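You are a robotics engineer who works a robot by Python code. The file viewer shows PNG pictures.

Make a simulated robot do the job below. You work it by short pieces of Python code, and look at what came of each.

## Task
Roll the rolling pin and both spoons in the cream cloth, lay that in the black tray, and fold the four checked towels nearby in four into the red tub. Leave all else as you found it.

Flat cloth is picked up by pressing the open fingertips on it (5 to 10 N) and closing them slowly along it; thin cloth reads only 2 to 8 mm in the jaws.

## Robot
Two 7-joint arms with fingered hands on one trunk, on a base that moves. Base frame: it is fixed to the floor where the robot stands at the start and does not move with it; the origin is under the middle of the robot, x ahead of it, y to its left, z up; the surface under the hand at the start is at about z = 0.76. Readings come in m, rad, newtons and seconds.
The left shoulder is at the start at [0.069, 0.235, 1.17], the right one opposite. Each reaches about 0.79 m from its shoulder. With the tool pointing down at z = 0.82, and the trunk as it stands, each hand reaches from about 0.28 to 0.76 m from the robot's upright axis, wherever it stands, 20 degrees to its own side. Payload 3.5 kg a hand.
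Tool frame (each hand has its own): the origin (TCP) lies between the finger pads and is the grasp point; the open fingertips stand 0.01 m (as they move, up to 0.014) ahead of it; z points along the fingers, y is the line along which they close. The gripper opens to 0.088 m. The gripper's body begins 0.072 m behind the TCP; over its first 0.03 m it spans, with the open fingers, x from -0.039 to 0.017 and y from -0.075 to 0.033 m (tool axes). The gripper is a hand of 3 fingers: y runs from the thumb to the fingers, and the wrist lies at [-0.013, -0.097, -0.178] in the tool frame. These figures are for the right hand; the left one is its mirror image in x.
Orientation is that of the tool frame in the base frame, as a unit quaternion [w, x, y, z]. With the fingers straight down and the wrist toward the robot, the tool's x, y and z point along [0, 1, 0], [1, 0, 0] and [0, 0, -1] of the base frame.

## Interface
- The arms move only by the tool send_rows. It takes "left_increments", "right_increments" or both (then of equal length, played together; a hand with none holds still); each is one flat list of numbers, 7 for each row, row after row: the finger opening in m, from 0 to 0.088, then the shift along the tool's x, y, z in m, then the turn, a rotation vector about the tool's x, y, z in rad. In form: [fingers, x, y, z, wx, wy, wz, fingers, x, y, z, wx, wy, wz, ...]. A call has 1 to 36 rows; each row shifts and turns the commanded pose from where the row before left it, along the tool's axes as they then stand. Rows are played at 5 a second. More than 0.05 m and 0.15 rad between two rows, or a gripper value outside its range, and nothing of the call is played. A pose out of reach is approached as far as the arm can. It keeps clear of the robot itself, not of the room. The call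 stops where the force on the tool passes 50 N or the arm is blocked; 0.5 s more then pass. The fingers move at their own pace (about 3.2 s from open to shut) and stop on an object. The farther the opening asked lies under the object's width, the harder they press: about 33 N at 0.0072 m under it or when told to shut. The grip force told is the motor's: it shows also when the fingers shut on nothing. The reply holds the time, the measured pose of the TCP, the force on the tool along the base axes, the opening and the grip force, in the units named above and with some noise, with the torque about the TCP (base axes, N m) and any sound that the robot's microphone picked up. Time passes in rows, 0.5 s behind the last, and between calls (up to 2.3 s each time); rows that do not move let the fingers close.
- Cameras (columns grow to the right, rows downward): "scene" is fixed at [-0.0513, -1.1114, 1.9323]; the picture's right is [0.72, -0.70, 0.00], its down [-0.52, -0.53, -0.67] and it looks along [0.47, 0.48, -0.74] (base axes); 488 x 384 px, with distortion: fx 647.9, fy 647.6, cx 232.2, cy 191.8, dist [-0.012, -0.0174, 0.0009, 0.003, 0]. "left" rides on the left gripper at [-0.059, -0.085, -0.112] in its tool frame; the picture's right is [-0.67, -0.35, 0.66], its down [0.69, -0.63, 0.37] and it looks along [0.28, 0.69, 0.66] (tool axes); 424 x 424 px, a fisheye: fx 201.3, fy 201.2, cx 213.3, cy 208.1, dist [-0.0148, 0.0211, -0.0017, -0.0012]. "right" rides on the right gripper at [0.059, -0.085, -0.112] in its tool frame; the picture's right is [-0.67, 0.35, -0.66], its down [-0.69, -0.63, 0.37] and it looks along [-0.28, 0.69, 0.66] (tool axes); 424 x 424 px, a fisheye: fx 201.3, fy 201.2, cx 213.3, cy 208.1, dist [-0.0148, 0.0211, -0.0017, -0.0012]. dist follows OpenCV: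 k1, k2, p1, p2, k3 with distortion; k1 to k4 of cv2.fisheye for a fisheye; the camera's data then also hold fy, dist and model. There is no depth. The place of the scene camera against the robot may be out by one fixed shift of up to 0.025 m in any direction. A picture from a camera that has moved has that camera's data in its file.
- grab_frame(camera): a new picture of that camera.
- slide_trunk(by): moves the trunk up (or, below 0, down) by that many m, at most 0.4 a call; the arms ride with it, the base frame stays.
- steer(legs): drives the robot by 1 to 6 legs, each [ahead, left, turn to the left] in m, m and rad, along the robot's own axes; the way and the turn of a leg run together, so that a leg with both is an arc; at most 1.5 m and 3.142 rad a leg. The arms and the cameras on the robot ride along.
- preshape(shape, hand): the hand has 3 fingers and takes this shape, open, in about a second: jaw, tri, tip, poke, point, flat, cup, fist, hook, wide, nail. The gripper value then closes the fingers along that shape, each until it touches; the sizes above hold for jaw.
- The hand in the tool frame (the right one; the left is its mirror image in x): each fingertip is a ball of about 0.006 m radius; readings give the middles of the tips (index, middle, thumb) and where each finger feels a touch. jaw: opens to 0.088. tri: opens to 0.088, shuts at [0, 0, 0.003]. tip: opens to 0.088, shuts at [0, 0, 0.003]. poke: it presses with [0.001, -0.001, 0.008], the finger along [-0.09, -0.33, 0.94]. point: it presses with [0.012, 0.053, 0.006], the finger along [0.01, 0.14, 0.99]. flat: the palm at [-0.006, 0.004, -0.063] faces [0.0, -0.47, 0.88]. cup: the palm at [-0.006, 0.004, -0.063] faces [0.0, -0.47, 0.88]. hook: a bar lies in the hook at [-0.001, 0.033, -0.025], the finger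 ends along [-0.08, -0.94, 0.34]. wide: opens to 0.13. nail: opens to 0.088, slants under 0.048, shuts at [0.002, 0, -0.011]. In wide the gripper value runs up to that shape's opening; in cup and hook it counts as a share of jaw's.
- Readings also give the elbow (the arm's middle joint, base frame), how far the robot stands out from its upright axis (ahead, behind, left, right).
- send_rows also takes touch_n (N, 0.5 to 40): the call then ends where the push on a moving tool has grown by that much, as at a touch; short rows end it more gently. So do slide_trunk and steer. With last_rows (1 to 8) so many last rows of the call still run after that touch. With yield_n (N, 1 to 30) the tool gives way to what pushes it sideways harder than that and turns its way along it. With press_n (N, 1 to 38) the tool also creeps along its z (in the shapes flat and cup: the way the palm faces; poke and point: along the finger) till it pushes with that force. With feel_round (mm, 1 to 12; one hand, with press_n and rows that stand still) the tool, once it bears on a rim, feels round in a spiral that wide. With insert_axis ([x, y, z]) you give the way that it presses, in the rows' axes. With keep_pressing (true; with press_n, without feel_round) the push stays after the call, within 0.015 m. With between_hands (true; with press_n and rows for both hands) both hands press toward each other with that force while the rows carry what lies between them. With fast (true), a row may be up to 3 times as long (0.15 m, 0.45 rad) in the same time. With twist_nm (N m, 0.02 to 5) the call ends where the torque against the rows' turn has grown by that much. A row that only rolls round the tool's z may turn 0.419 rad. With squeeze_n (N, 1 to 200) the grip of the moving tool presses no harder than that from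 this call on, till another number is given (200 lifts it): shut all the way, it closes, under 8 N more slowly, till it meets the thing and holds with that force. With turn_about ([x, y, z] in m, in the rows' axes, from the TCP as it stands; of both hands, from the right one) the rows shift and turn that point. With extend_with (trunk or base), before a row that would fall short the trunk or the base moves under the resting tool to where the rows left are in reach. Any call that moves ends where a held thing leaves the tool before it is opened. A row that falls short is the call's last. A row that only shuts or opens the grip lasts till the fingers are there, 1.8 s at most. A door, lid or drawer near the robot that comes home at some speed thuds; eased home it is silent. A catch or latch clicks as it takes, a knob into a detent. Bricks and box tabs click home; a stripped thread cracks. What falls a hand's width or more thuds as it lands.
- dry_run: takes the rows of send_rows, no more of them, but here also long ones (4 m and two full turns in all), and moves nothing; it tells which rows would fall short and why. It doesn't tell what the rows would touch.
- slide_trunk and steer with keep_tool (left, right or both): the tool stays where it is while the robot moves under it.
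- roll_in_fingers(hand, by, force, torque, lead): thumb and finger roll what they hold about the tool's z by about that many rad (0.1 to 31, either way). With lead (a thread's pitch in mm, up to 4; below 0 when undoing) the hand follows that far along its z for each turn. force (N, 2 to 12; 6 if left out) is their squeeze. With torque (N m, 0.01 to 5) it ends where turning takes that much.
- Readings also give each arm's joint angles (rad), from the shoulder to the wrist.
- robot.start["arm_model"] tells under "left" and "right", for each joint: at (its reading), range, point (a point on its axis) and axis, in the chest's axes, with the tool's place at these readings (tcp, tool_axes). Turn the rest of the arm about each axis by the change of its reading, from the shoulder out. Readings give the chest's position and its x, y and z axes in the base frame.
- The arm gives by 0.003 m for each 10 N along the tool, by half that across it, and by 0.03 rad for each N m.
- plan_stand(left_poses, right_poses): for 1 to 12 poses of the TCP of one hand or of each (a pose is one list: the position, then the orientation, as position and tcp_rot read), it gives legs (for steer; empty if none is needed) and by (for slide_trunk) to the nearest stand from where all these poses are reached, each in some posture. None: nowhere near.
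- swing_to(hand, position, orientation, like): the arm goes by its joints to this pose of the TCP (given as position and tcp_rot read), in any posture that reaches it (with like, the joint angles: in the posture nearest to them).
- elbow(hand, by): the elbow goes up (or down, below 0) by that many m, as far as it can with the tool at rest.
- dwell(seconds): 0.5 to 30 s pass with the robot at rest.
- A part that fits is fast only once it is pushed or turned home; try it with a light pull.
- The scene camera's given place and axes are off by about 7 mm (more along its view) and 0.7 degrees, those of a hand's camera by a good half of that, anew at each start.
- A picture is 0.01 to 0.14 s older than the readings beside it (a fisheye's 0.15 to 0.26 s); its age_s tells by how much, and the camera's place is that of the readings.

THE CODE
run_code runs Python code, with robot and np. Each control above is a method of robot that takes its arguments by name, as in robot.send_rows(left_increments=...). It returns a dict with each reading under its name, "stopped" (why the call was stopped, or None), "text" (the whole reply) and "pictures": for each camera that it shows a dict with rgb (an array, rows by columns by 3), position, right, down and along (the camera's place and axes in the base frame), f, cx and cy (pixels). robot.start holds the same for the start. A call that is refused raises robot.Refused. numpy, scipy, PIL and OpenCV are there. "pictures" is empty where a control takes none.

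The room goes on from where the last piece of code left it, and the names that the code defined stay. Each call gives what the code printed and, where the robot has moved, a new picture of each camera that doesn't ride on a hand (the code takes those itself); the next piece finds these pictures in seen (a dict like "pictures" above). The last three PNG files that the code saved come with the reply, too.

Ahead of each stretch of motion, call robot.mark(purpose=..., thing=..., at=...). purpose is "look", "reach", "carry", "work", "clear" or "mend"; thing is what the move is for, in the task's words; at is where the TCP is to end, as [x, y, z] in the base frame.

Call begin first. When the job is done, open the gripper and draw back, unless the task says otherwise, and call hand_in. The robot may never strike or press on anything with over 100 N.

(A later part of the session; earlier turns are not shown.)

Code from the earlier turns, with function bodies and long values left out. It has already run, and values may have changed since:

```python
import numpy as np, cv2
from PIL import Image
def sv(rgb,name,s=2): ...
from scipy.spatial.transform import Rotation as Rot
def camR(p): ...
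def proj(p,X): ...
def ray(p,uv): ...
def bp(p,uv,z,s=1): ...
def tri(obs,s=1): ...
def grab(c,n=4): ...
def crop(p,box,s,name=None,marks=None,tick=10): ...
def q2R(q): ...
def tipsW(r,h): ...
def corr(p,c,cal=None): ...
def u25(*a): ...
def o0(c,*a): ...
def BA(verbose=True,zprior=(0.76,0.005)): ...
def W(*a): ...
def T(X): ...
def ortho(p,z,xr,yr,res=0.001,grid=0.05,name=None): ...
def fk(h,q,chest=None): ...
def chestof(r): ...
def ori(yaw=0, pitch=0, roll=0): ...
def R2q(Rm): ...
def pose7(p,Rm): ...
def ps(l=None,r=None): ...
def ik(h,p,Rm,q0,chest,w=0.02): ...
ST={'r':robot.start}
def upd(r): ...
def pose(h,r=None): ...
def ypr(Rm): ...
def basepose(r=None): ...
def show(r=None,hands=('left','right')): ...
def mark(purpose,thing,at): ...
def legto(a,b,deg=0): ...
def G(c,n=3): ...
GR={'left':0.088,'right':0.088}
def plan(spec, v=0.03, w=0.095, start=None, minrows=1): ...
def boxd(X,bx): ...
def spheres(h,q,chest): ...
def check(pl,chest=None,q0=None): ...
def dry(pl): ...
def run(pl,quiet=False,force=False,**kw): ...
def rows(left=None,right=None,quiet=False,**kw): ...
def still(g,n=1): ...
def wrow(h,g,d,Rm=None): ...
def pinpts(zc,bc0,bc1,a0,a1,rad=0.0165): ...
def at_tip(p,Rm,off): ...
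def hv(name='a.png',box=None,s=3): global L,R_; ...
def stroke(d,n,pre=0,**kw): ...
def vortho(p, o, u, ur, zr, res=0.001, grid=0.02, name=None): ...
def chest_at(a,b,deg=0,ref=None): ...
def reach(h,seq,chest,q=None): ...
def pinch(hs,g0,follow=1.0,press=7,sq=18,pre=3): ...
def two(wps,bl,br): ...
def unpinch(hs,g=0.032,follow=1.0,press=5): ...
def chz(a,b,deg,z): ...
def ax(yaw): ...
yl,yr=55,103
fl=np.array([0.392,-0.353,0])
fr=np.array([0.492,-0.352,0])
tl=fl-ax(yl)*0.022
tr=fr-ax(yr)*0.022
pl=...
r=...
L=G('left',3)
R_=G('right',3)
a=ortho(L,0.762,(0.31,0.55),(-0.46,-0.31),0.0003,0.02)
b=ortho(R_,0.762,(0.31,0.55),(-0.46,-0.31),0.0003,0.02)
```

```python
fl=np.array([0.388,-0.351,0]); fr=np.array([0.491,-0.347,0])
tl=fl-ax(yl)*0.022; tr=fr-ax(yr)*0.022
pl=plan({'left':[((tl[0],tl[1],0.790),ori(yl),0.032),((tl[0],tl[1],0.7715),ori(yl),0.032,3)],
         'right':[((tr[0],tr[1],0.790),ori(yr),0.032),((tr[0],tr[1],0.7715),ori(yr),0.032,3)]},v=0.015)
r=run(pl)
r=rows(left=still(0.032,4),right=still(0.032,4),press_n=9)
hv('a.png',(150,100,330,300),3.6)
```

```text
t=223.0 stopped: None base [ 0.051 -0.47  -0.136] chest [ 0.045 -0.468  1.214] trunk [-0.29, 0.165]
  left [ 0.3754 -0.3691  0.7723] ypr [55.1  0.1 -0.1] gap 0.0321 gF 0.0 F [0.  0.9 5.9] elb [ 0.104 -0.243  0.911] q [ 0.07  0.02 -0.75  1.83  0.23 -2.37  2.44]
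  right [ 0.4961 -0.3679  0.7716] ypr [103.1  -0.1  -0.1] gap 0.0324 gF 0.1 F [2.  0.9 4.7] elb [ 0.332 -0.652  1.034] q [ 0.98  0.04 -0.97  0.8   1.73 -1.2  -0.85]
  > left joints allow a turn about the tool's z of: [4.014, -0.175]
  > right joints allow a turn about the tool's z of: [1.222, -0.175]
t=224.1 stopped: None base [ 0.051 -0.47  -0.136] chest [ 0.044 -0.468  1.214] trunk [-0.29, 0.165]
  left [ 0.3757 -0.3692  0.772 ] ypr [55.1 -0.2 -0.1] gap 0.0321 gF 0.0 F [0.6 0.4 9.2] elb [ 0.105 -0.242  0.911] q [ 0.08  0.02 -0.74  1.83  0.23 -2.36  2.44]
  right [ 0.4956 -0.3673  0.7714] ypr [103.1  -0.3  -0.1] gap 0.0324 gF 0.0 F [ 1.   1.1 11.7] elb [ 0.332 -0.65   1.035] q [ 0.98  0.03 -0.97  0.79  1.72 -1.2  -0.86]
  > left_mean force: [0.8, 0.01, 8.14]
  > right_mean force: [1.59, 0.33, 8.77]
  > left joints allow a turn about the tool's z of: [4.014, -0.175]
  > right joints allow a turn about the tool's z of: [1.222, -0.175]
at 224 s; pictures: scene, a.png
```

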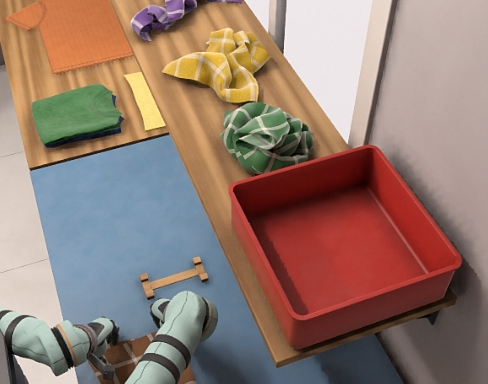

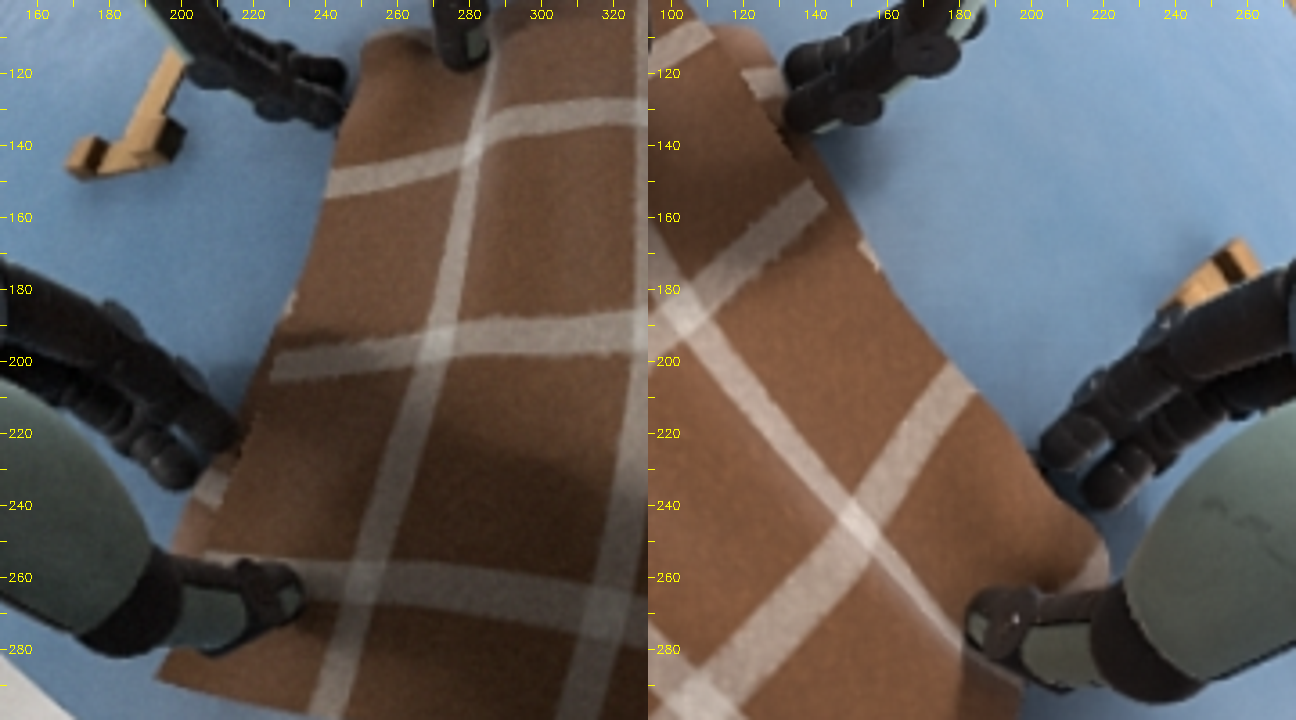

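```python
mark('work','brown checked towel',(0.44,-0.38,0.772))
r=pinch(['left','right'],0.032,follow=-0.8,press=9,sq=18,pre=0)
hv('a.png',(150,100,330,300),3.6)
```

```text
t=226.2 stopped: None base [ 0.052 -0.47  -0.136] chest [ 0.044 -0.468  1.215] trunk [-0.29, 0.165]
  left [ 0.3704 -0.3779  0.7707] ypr [55.1  0.4 -0.3] gap 0.007 gF 17.7 F [ 5.1  1.9 11.1] elb [ 0.102 -0.248  0.911] q [ 0.06  0.   -0.77  1.81  0.2  -2.37  2.46]
  right [ 0.498  -0.3782  0.7701] ypr [103.    0.5   0. ] gap 0.0103 gF 18.7 F [-2.2  2.2 10.2] elb [ 0.332 -0.66   1.032] q [ 0.97  0.06 -0.96  0.82  1.74 -1.22 -0.87]
  > left_mean force: [4.96, 0.57, 10.98]
  > right_mean force: [0.84, 3.5, 9.22]
  > right_touch: [[0.0076, 0.0109, 0.009], -, -]
  > left joints allow a turn about the tool's z of: [4.363, -0.175]
  > right joints allow a turn about the tool's z of: [1.222, -0.175]
at 226 s; pictures: scene, a.png
```

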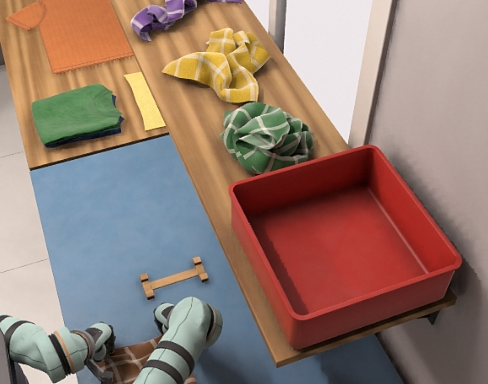

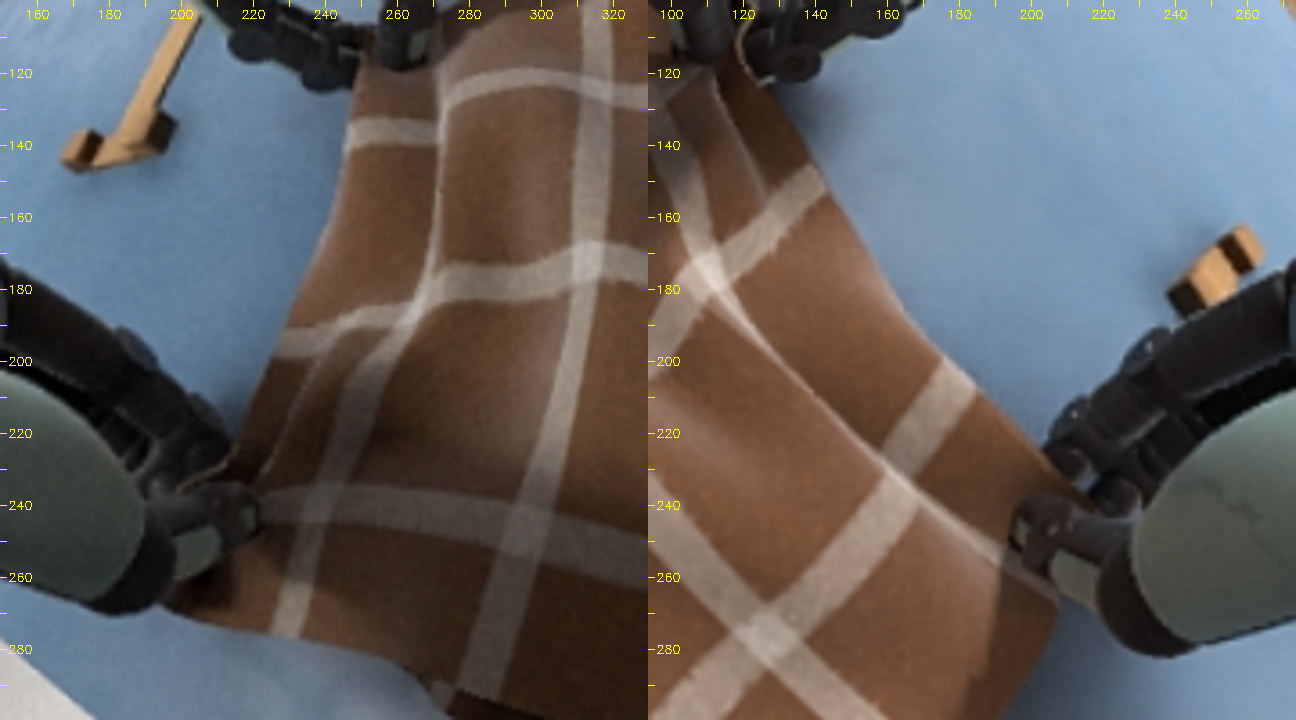

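```python
pL,RL=pose('left'); pR,RR=pose('right')
def pairwp(c,ang,z,half,yl,yr,pitch=0,n=None):
    # pair centre c (a,b); ang = heading the pair faces (deg); left hand on its left
    u=np.array([-np.sin(np.radians(ang)),np.cos(np.radians(ang))])
    Rp=Rot.from_euler('z',ang,degrees=True).as_matrix()@Rot.from_euler('y',-pitch,degrees=True).as_matrix()
    out=[]
    for s,y in ((1,yl),(-1,yr)):
        p=np.r_[np.array(c)+s*half*u,z]; out.append((p,Rp@ori(y),0)+((n,) if n else ()))
    return out
def pairplan(wps,**kw):
    X=[pairwp(*w) for w in wps]; return plan({'left':[x[0] for x in X],'right':[x[1] for x in X]},**kw)
half=np.linalg.norm(pL[:2]-pR[:2])/2; print(half)
mark('carry','brown checked towel',(0.79,-0.53,1.13))
pl=pairplan([((0.433,-0.385),90,0.80,half,-35,13,0,3),((0.425,-0.41),88,0.86,half,-35,13,0,3)],v=0.02)
check(pl); r=run(pl)
hv('a.png',(100,60,380,380),2.3)
```

```text
0.06382538679867128
left rows 7 ikerr 0.0000 q [ 0.03 -0.21 -0.76  1.98  0.17 -2.64  2.36] {'table': (0.033, 'finger', 0)}
right rows 7 ikerr 0.0000 q [ 0.99  0.32 -0.97  1.31  1.77 -1.33 -0.48] {'shelf': (0.031, 'wrist', 7), 'table': (0.032, 'finger', 0)}
NOT RUN: left hand would fall short: row 7 (row 7: the arm would meet the robot's body; short by 0.006 m and 0.0 rad; the last pose is in reach with the trunk moved by 0.05 m; with extend_with the robot looks for a place from which the rows are in reach)
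Traceback (most recent call last):
  File "code98", line 16, in <module>
    check(pl); r=run(pl)
                 ~~~^^^^
  File "code11", line 72, in run
    if 'every row is in reach' not in t: print('NOT RUN:',t); raise Exception('out of reach')
                                                              ^^^^^^^^^^^^^^^^^^^^^^^^^^^^^^^
Exception: out of reach
at 226 s; pictures: scene
```

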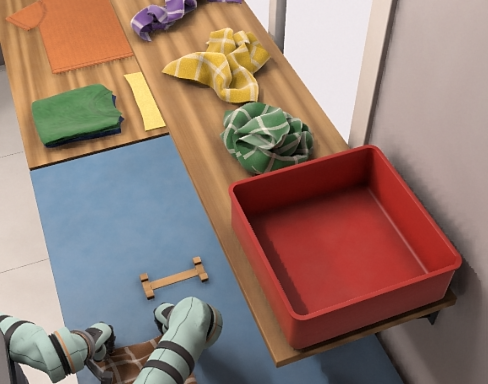

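```python
pl=pairplan([((0.433,-0.385),86,0.795,half,-35,13,0,3),((0.428,-0.403),70,0.84,half,-35,13,0,4)],v=0.02)
check(pl); r=run(pl)
hv('a.png',(100,60,380,380),2.3)
```

```text
left rows 7 ikerr 0.0000 q [ 0.1   0.09 -0.82  2.1   0.36 -2.46  2.17] {'table': (0.033, 'finger', 0)}
right rows 7 ikerr 0.0000 q [ 0.86  0.37 -0.95  1.46  1.47 -1.2  -0.16] {'table': (0.032, 'finger', 0)}
t=228.0 stopped: None base [ 0.051 -0.47  -0.136] chest [ 0.046 -0.468  1.214] trunk [-0.29, 0.165]
  left [ 0.3669 -0.3809  0.8365] ypr [34.7 -0.4 -0. ] gap 0.0035 gF 18.0 F [ 0.4  0.9 -1. ] elb [ 0.109 -0.219  0.911] q [ 0.09  0.1  -0.82  2.12  0.35 -2.45  2.16]
  right [ 0.4878 -0.4255  0.8369] ypr [82.9 -0.5 -0.3] gap 0.0092 gF 18.0 F [ 2.4  2.8 -0.8] elb [ 0.33  -0.763  1.031] q [ 0.89  0.39 -1.    1.48  1.46 -1.17 -0.13]
  > left joints allow a turn about the tool's z of: [4.189, -0.349]
  > right joints allow a turn about the tool's z of: [1.222, -1.396]
at 228 s; pictures: scene, a.png
```

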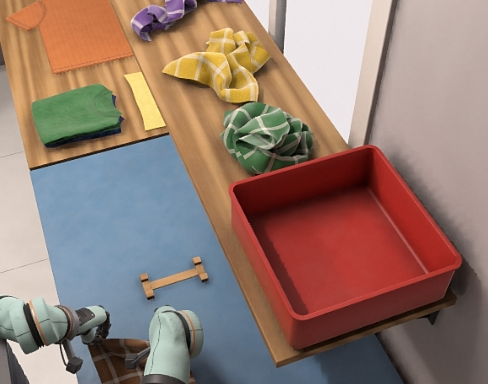

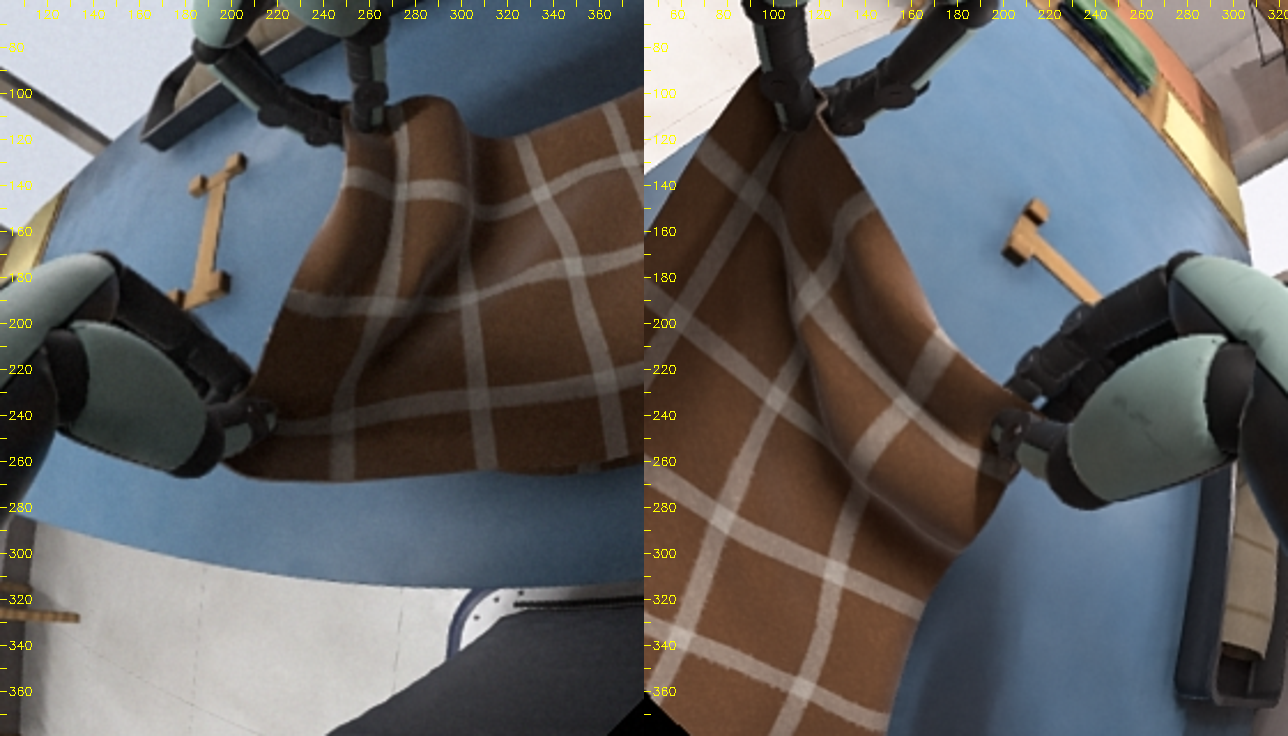

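```python
L=G('left',4); R_=G('right',4); S=G('scene',4)
def gam(im,g=0.6): return (255*(im/255.)**g).astype(np.uint8)
a=crop(R_,(90,80,160,150),9); b=crop(L,(175,205,245,275),9); c=crop(S,(70,314,140,384),9)
Image.fromarray(gam(np.hstack([a,b,c]))).save('o1.png')
print(T(proj(R_,W(0.36,-0.35,0.762))) if False else proj(R_,W(np.array([[0.36,-0.35,0.762],[0.42,-0.35,0.762]]))), proj(S,W(np.array([[0.36,-0.35,0.762],[0.42,-0.35,0.762]]))), proj(L,W(np.array([[0.36,-0.35,0.762],[0.42,-0.35,0.762]]))))
```

```text
[[101.8885 141.2131]
 [140.1781 173.6306]] [[ 97.2227 346.6842]
 [126.6679 337.3449]] [[234.3863 265.7675]
 [237.6193 216.8409]]
at 228 s; pictures: o1.png
```

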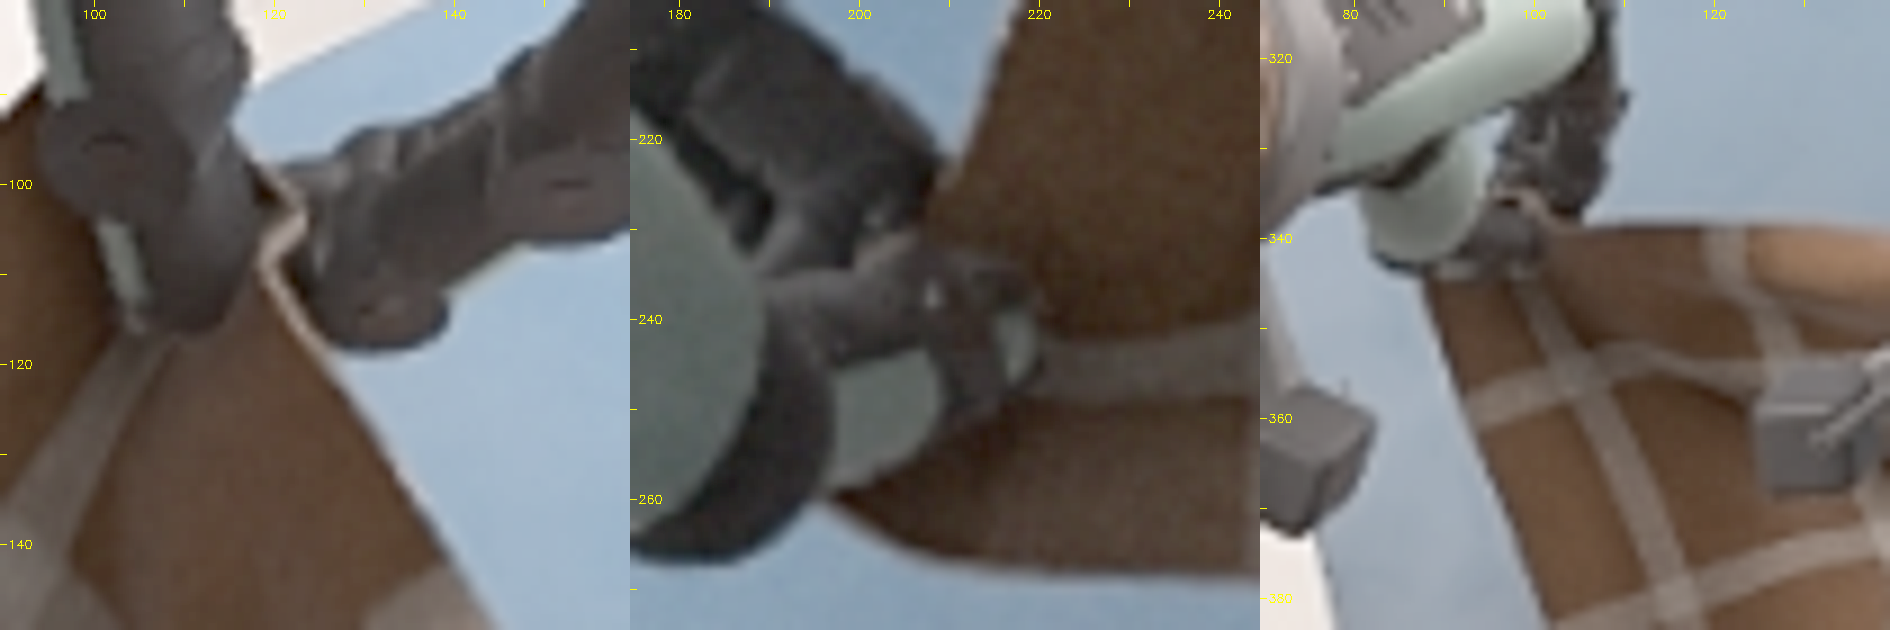

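```python
mark('mend','brown checked towel',(0.38,-0.37,0.775))
pl=plan({'left':[((0.374,-0.385,0.779),ori(50),0)],'right':[((0.488,-0.42,0.818),ori(85),0)]},v=0.015)
check(pl); r=run(pl,quiet=True)
n=8; g=0.05
r=rows(left=[[g,0,(g-0.004)/2/n,0,0,0,0]]*n+still(g,1))
hv('a.png',(120,80,360,340),2.8)
```

```text
left rows 4 ikerr 0.0000 q [ 0.09  0.02 -0.79  1.83  0.23 -2.36  2.39] {'table': (0.041, 'finger', 4)}
right rows 4 ikerr 0.0000 q [ 0.87  0.35 -1.    1.38  1.49 -1.13 -0.25] {}
t=231.2 stopped: None base [ 0.051 -0.47  -0.136] chest [ 0.046 -0.468  1.215] trunk [-0.29, 0.165]
  left [ 0.3892 -0.3673  0.7783] ypr [50.3 -0.   0.3] gap 0.0508 gF 0.0 F [-1.   1.3  0.2] elb [ 0.115 -0.233  0.912] q [ 0.11  0.05 -0.74  1.84  0.25 -2.33  2.35]
  > left joints allow a turn about the tool's z of: [4.189, -0.175]
at 231 s; pictures: scene, a.png
```

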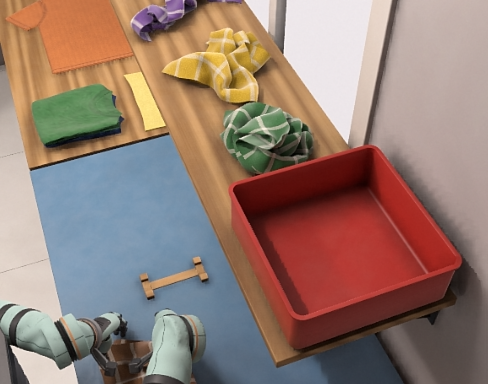

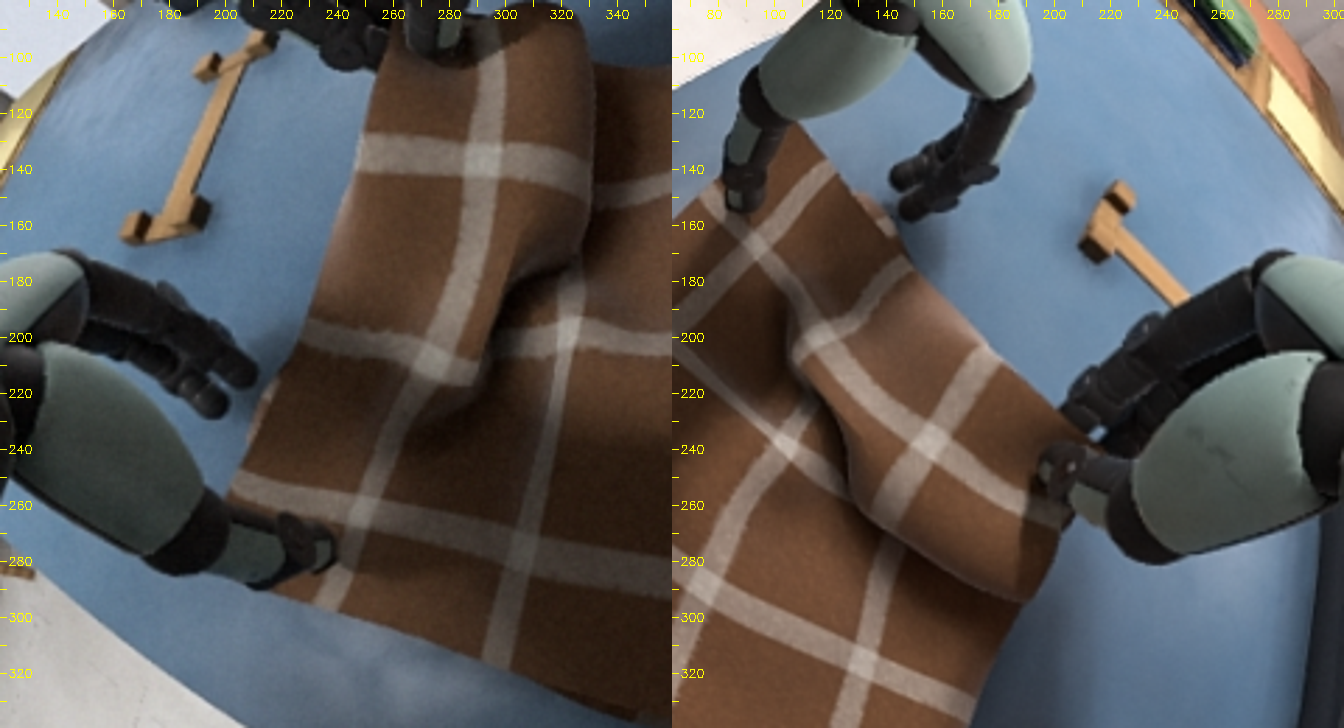

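```python
L=G('left',4); R_=G('right',4); S=G('scene',4)
a=crop(R_,(90,110,190,210),7); b=crop(L,(180,170,280,270),7)
Image.fromarray(gam(np.hstack([a,b]),0.7)).save('o1.png')
a=ortho(L,0.764,(0.31,0.50),(-0.46,-0.31),0.0003,0.02); b=ortho(R_,0.764,(0.31,0.50),(-0.46,-0.31),0.0003,0.02); c=ortho(S,0.764,(0.31,0.50),(-0.46,-0.31),0.0003,0.02)
Image.fromarray(gam(np.hstack([a,b,c]),0.7)).save('o2.png')
print(T(tipsW(ST['r'],'left')))
```

```text
[[ 0.4126 -0.3467  0.7745]
 [ 0.4019 -0.3378  0.775 ]
 [ 0.3688 -0.3918  0.7754]]
at 231 s; pictures: o1.png, o2.png
```

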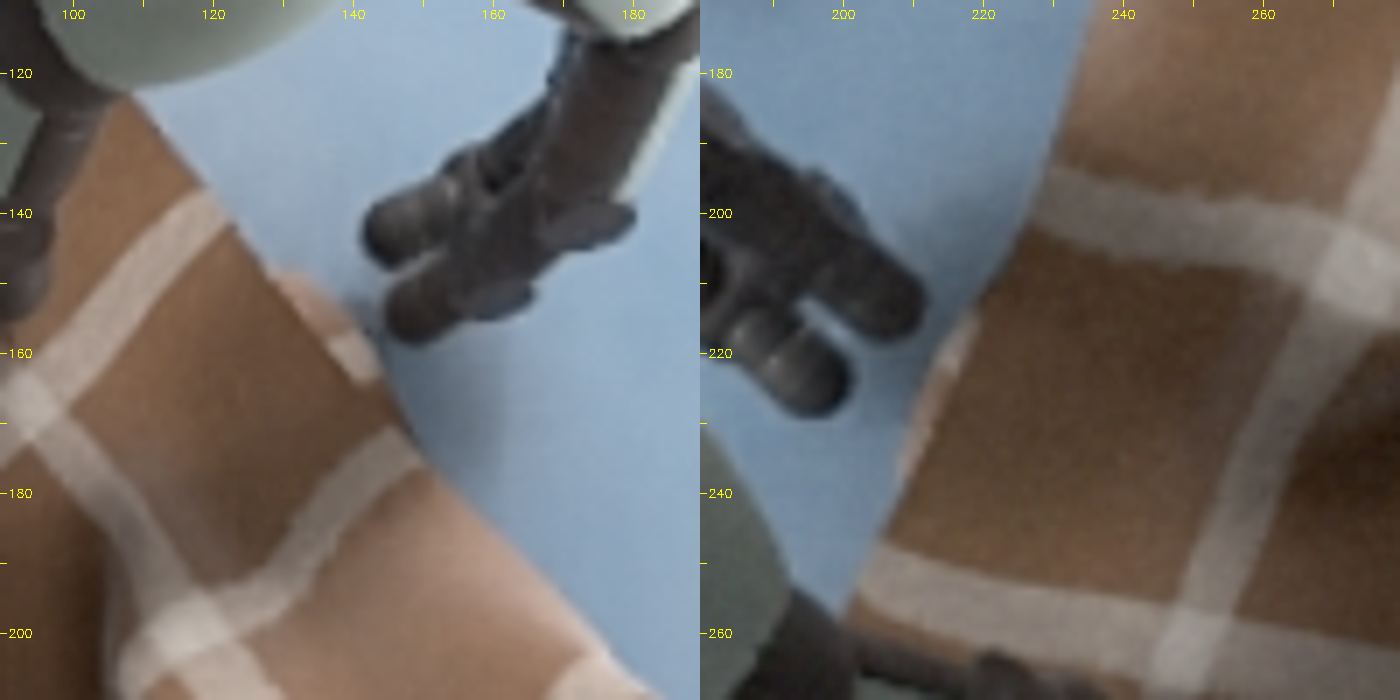

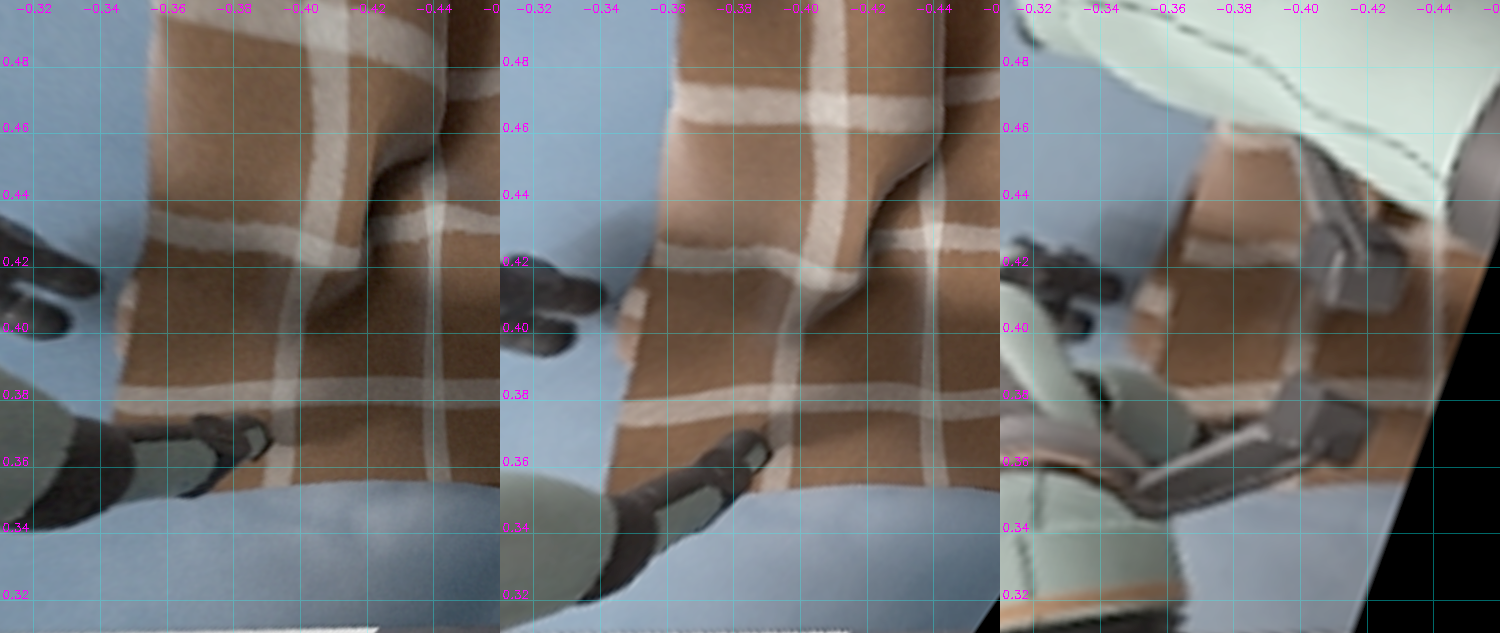

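```python
yl=50
th=np.array([0.410,-0.390,0]); tc=th+ax(yl)*0.031
pl=plan({'left':[((0.402,-0.362,0.800),ori(yl,-2),0.05,3),((tc[0]-0.004,tc[1],0.800),ori(yl,-5),0.05,2),((tc[0],tc[1],0.779),ori(yl,-5),0.05,3)],
         'right':[((0.492,-0.42,0.826),ori(87),0),((0.497,-0.42,0.833),ori(88),0),((0.497,-0.42,0.833),ori(88),0)]},v=0.015)
check(pl); r=run(pl)
L=G('left',3); R_=G('right',3); S=G('scene',3)
a=crop(R_,(100,120,230,250),5.4); b=crop(L,(170,160,300,290),5.4)
Image.fromarray(gam(np.hstack([a,b]),0.7)).save('o1.png')
a=ortho(L,0.764,(0.31,0.50),(-0.46,-0.31),0.0003,0.02); b=ortho(R_,0.764,(0.31,0.50),(-0.46,-0.31),0.0003,0.02); c=ortho(S,0.764,(0.31,0.50),(-0.46,-0.31),0.0003,0.02)
Image.fromarray(gam(np.hstack([a,b,c]),0.7)).save('o2.png')
print(T(tipsW(ST['r'],'left')))
```

```text
left rows 8 ikerr 0.0000 q [ 0.22  0.04 -0.63  1.75  0.36 -2.27  2.27] {'table': (0.037, 'finger', 8)}
right rows 8 ikerr 0.0000 q [ 0.92  0.35 -0.99  1.35  1.57 -1.18 -0.32] {}
t=233.3 stopped: None base [ 0.051 -0.47  -0.136] chest [ 0.046 -0.468  1.214] trunk [-0.29, 0.165]
  left [ 0.4298 -0.3663  0.7795] ypr [49.9 -4.9 -0.2] gap 0.0508 gF 0.0 F [-0.9  0.9 -0.4] elb [ 0.15  -0.237  0.916] q [ 0.21  0.04 -0.63  1.77  0.36 -2.28  2.26]
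  right [ 0.4968 -0.4196  0.8332] ypr [88.2  0.1 -0.1] gap 0.0092 gF 18.4 F [ 1.7  0.6 -0.9] elb [ 0.335 -0.749  1.035] q [ 0.92  0.35 -0.99  1.37  1.57 -1.18 -0.3 ]
  > left joints allow a turn about the tool's z of: [2.094, -0.175]
  > right joints allow a turn about the tool's z of: [0.524, -1.047]
[[ 0.4532 -0.3463  0.7731]
 [ 0.4426 -0.3373  0.7736]
 [ 0.4092 -0.3908  0.7793]]
at 233 s; pictures: scene, o1.png, o2.png
```

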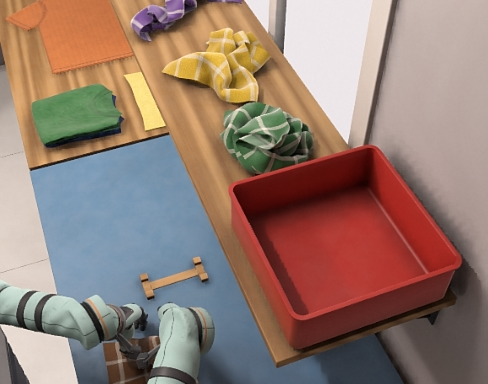

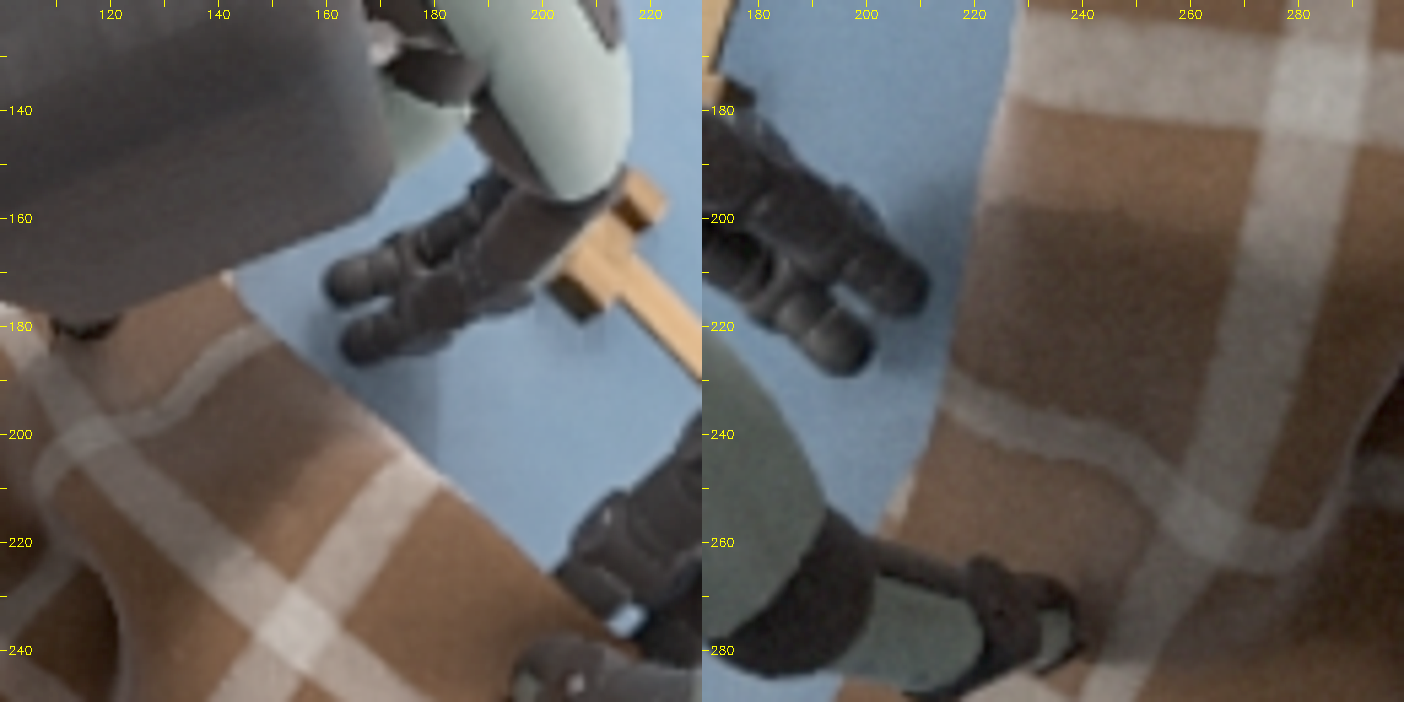

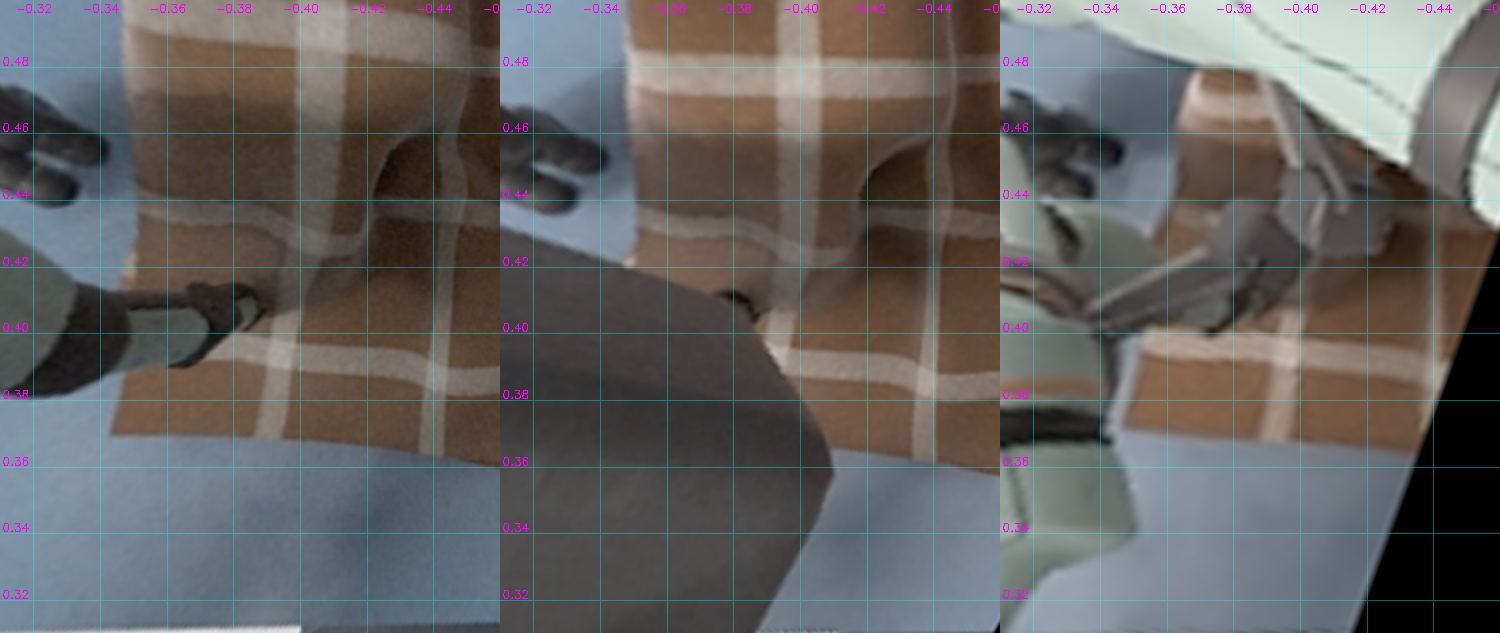

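```python
pl=plan({'left':[((0.433,-0.367,0.7712),ori(yl,-5),0.05,2),((0.437,-0.380,0.7705),ori(yl,-4),0.038,3)]},v=0.01)
r=run(pl)
d=np.array([0.424-0.437,-0.384+0.380,0])/6
gs=[0.0325,0.027,0.0215,0.016,0.0105,0]
r=rows(left=[wrow('left',g,d) for g in gs]+still(0,2),press_n=5,squeeze_n=18)
if r['left_grip_force']<11: r=rows(left=still(0,1))
L=G('left',3); R_=G('right',3); S=G('scene',3)
a=crop(R_,(100,120,230,250),5.4); b=crop(L,(170,160,300,290),5.4)
Image.fromarray(gam(np.hstack([a,b]),0.7)).save('o1.png')
Image.fromarray(gam(crop(S,(70,290,170,384),8),0.7)).save('o2.png')
```

```text
t=234.7 stopped: None base [ 0.051 -0.47  -0.136] chest [ 0.045 -0.469  1.215] trunk [-0.29, 0.165]
  left [ 0.4365 -0.3813  0.7725] ypr [50.  -4.  -0.3] gap 0.0313 gF 0.0 F [-1.6  0.7  4.5] elb [ 0.161 -0.243  0.92 ] q [ 0.26  0.02 -0.66  1.69  0.35 -2.25  2.31]
  > left_touch: [[-0.0089, 0.0232, 0.0102], [0.007, 0.0213, 0.0102], -]
  > left joints allow a turn about the tool's z of: [2.094, -0.175]
t=236.8 stopped: None base [ 0.051 -0.47  -0.136] chest [ 0.046 -0.468  1.215] trunk [-0.29, 0.165]
  left [ 0.4243 -0.3842  0.7707] ypr [50.1 -4.  -0.3] gap 0.0105 gF 18.3 F [-1.   2.2  7.2] elb [ 0.15  -0.245  0.918] q [ 0.22  0.02 -0.68  1.71  0.32 -2.26  2.32]
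  > left_mean force: [0.2, 1.06, 5.53]
  > left_touch: [[-0.0074, 0.0104, 0.0082], -, -]
  > right_mean force: [2.39, 0.63, -1.28]
  > left joints allow a turn about the tool's z of: [2.094, -0.175]
at 237 s; pictures: scene, o1.png, o2.png
```

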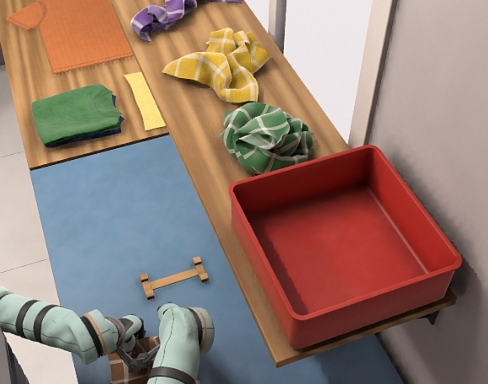

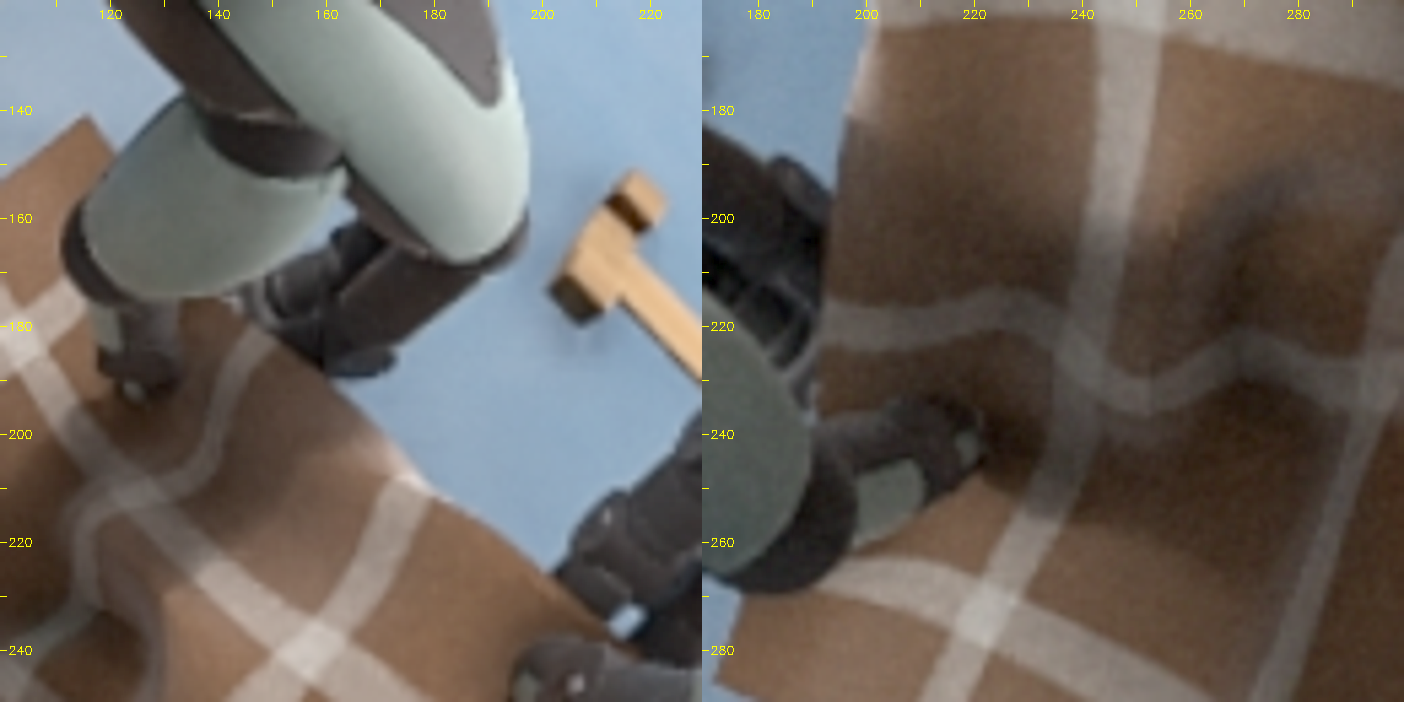

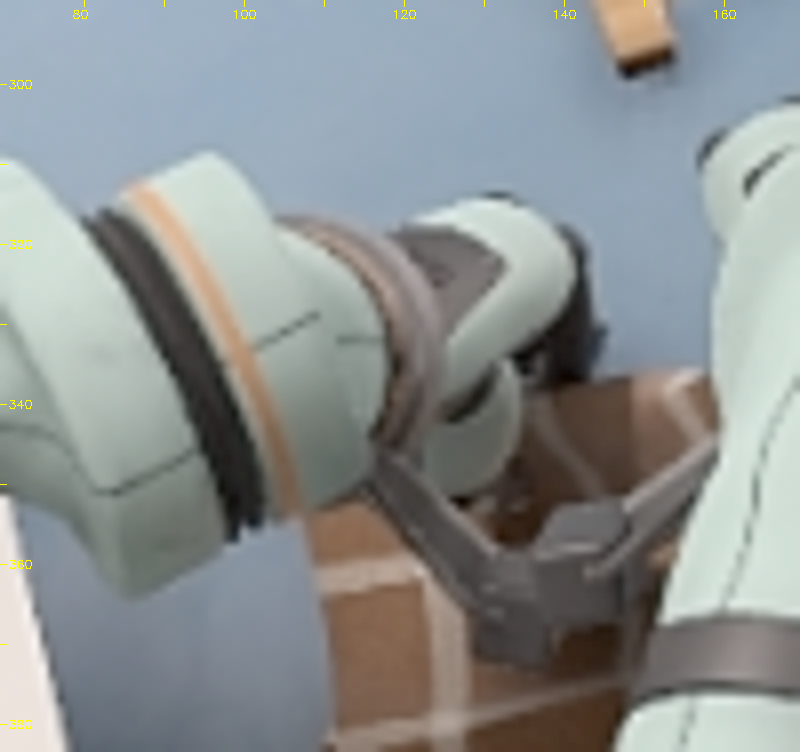

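```python
mark('carry','brown checked towel',(0.76,-0.53,1.13))
half=0.053
pl=plan({'left':[((0.415,-0.385,0.81),ori(42,-2),0,3),pairwp((0.43,-0.435),48,0.895,half,-28,22)[0]],
         'right':[((0.497,-0.432,0.848),ori(84),0,3),pairwp((0.43,-0.435),48,0.895,half,-28,22)[1]]},v=0.022)
check(pl); r=run(pl)
if not r['stopped'] and r['left_finger_gap']>0.005:
    r=upd(robot.slide_trunk(by=0.16)); show(r)
L=G('left',2); R_=G('right',2); S=G('scene',2)
Image.fromarray(gam(np.hstack([L['rgb'],R_['rgb']]),0.75)).resize((1484,742),Image.BICUBIC).save('o1.png')
Image.fromarray(gam(crop(S,(20,200,240,384),4),0.7)).save('o2.png')
```

```text
left rows 8 ikerr 0.0000 q [ 0.21  0.06 -0.76  2.2   0.51 -2.53  1.93] {'table': (0.029, 'finger', 0)}
right rows 8 ikerr 0.0000 q [ 0.84  0.58 -0.93  1.83  1.35 -1.28  0.3 ] {}
t=238.9 stopped: None base [ 0.051 -0.47  -0.136] chest [ 0.046 -0.469  1.215] trunk [-0.29, 0.165]
  left [ 0.391  -0.4005  0.8924] ypr [19.8 -0.1  0.2] gap 0.0065 gF 18.0 F [1.3 1.5 0. ] elb [ 0.143 -0.234  0.916] q [ 0.2   0.05 -0.76  2.21  0.49 -2.52  1.91]
  right [ 0.4696 -0.4708  0.8951] ypr [70.1 -0.   0.1] gap 0.0092 gF 18.7 F [1.8 3.3 0.2] elb [ 0.321 -0.824  1.05 ] q [ 0.86  0.6  -0.96  1.84  1.35 -1.25  0.33]
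  > left joints allow a turn about the tool's z of: [4.014, -0.175]
  > right joints allow a turn about the tool's z of: [1.222, -4.189]
t=241.4 stopped: None base [ 0.051 -0.47  -0.136] chest [ 0.024 -0.469  1.377] trunk [-0.45, 0.005]
  left [ 0.3916 -0.4005  1.052 ] ypr [19.9 -0.1  0.2] gap 0.0054 gF 18.0 F [ 0.4  0.1 -0.4] elb [ 0.143 -0.226  1.086] q [ 0.2   0.08 -0.75  2.13  0.54 -2.47  1.93]
  right [ 0.4697 -0.4705  1.0537] ypr [70.1 -0.1  0.2] gap 0.0092 gF 16.9 F [1.4 0.6 1.2] elb [ 0.324 -0.824  1.255] q [ 0.96  0.63 -1.15  1.73  1.41 -1.04  0.27]
at 242 s; pictures: scene, o1.png, o2.png
```

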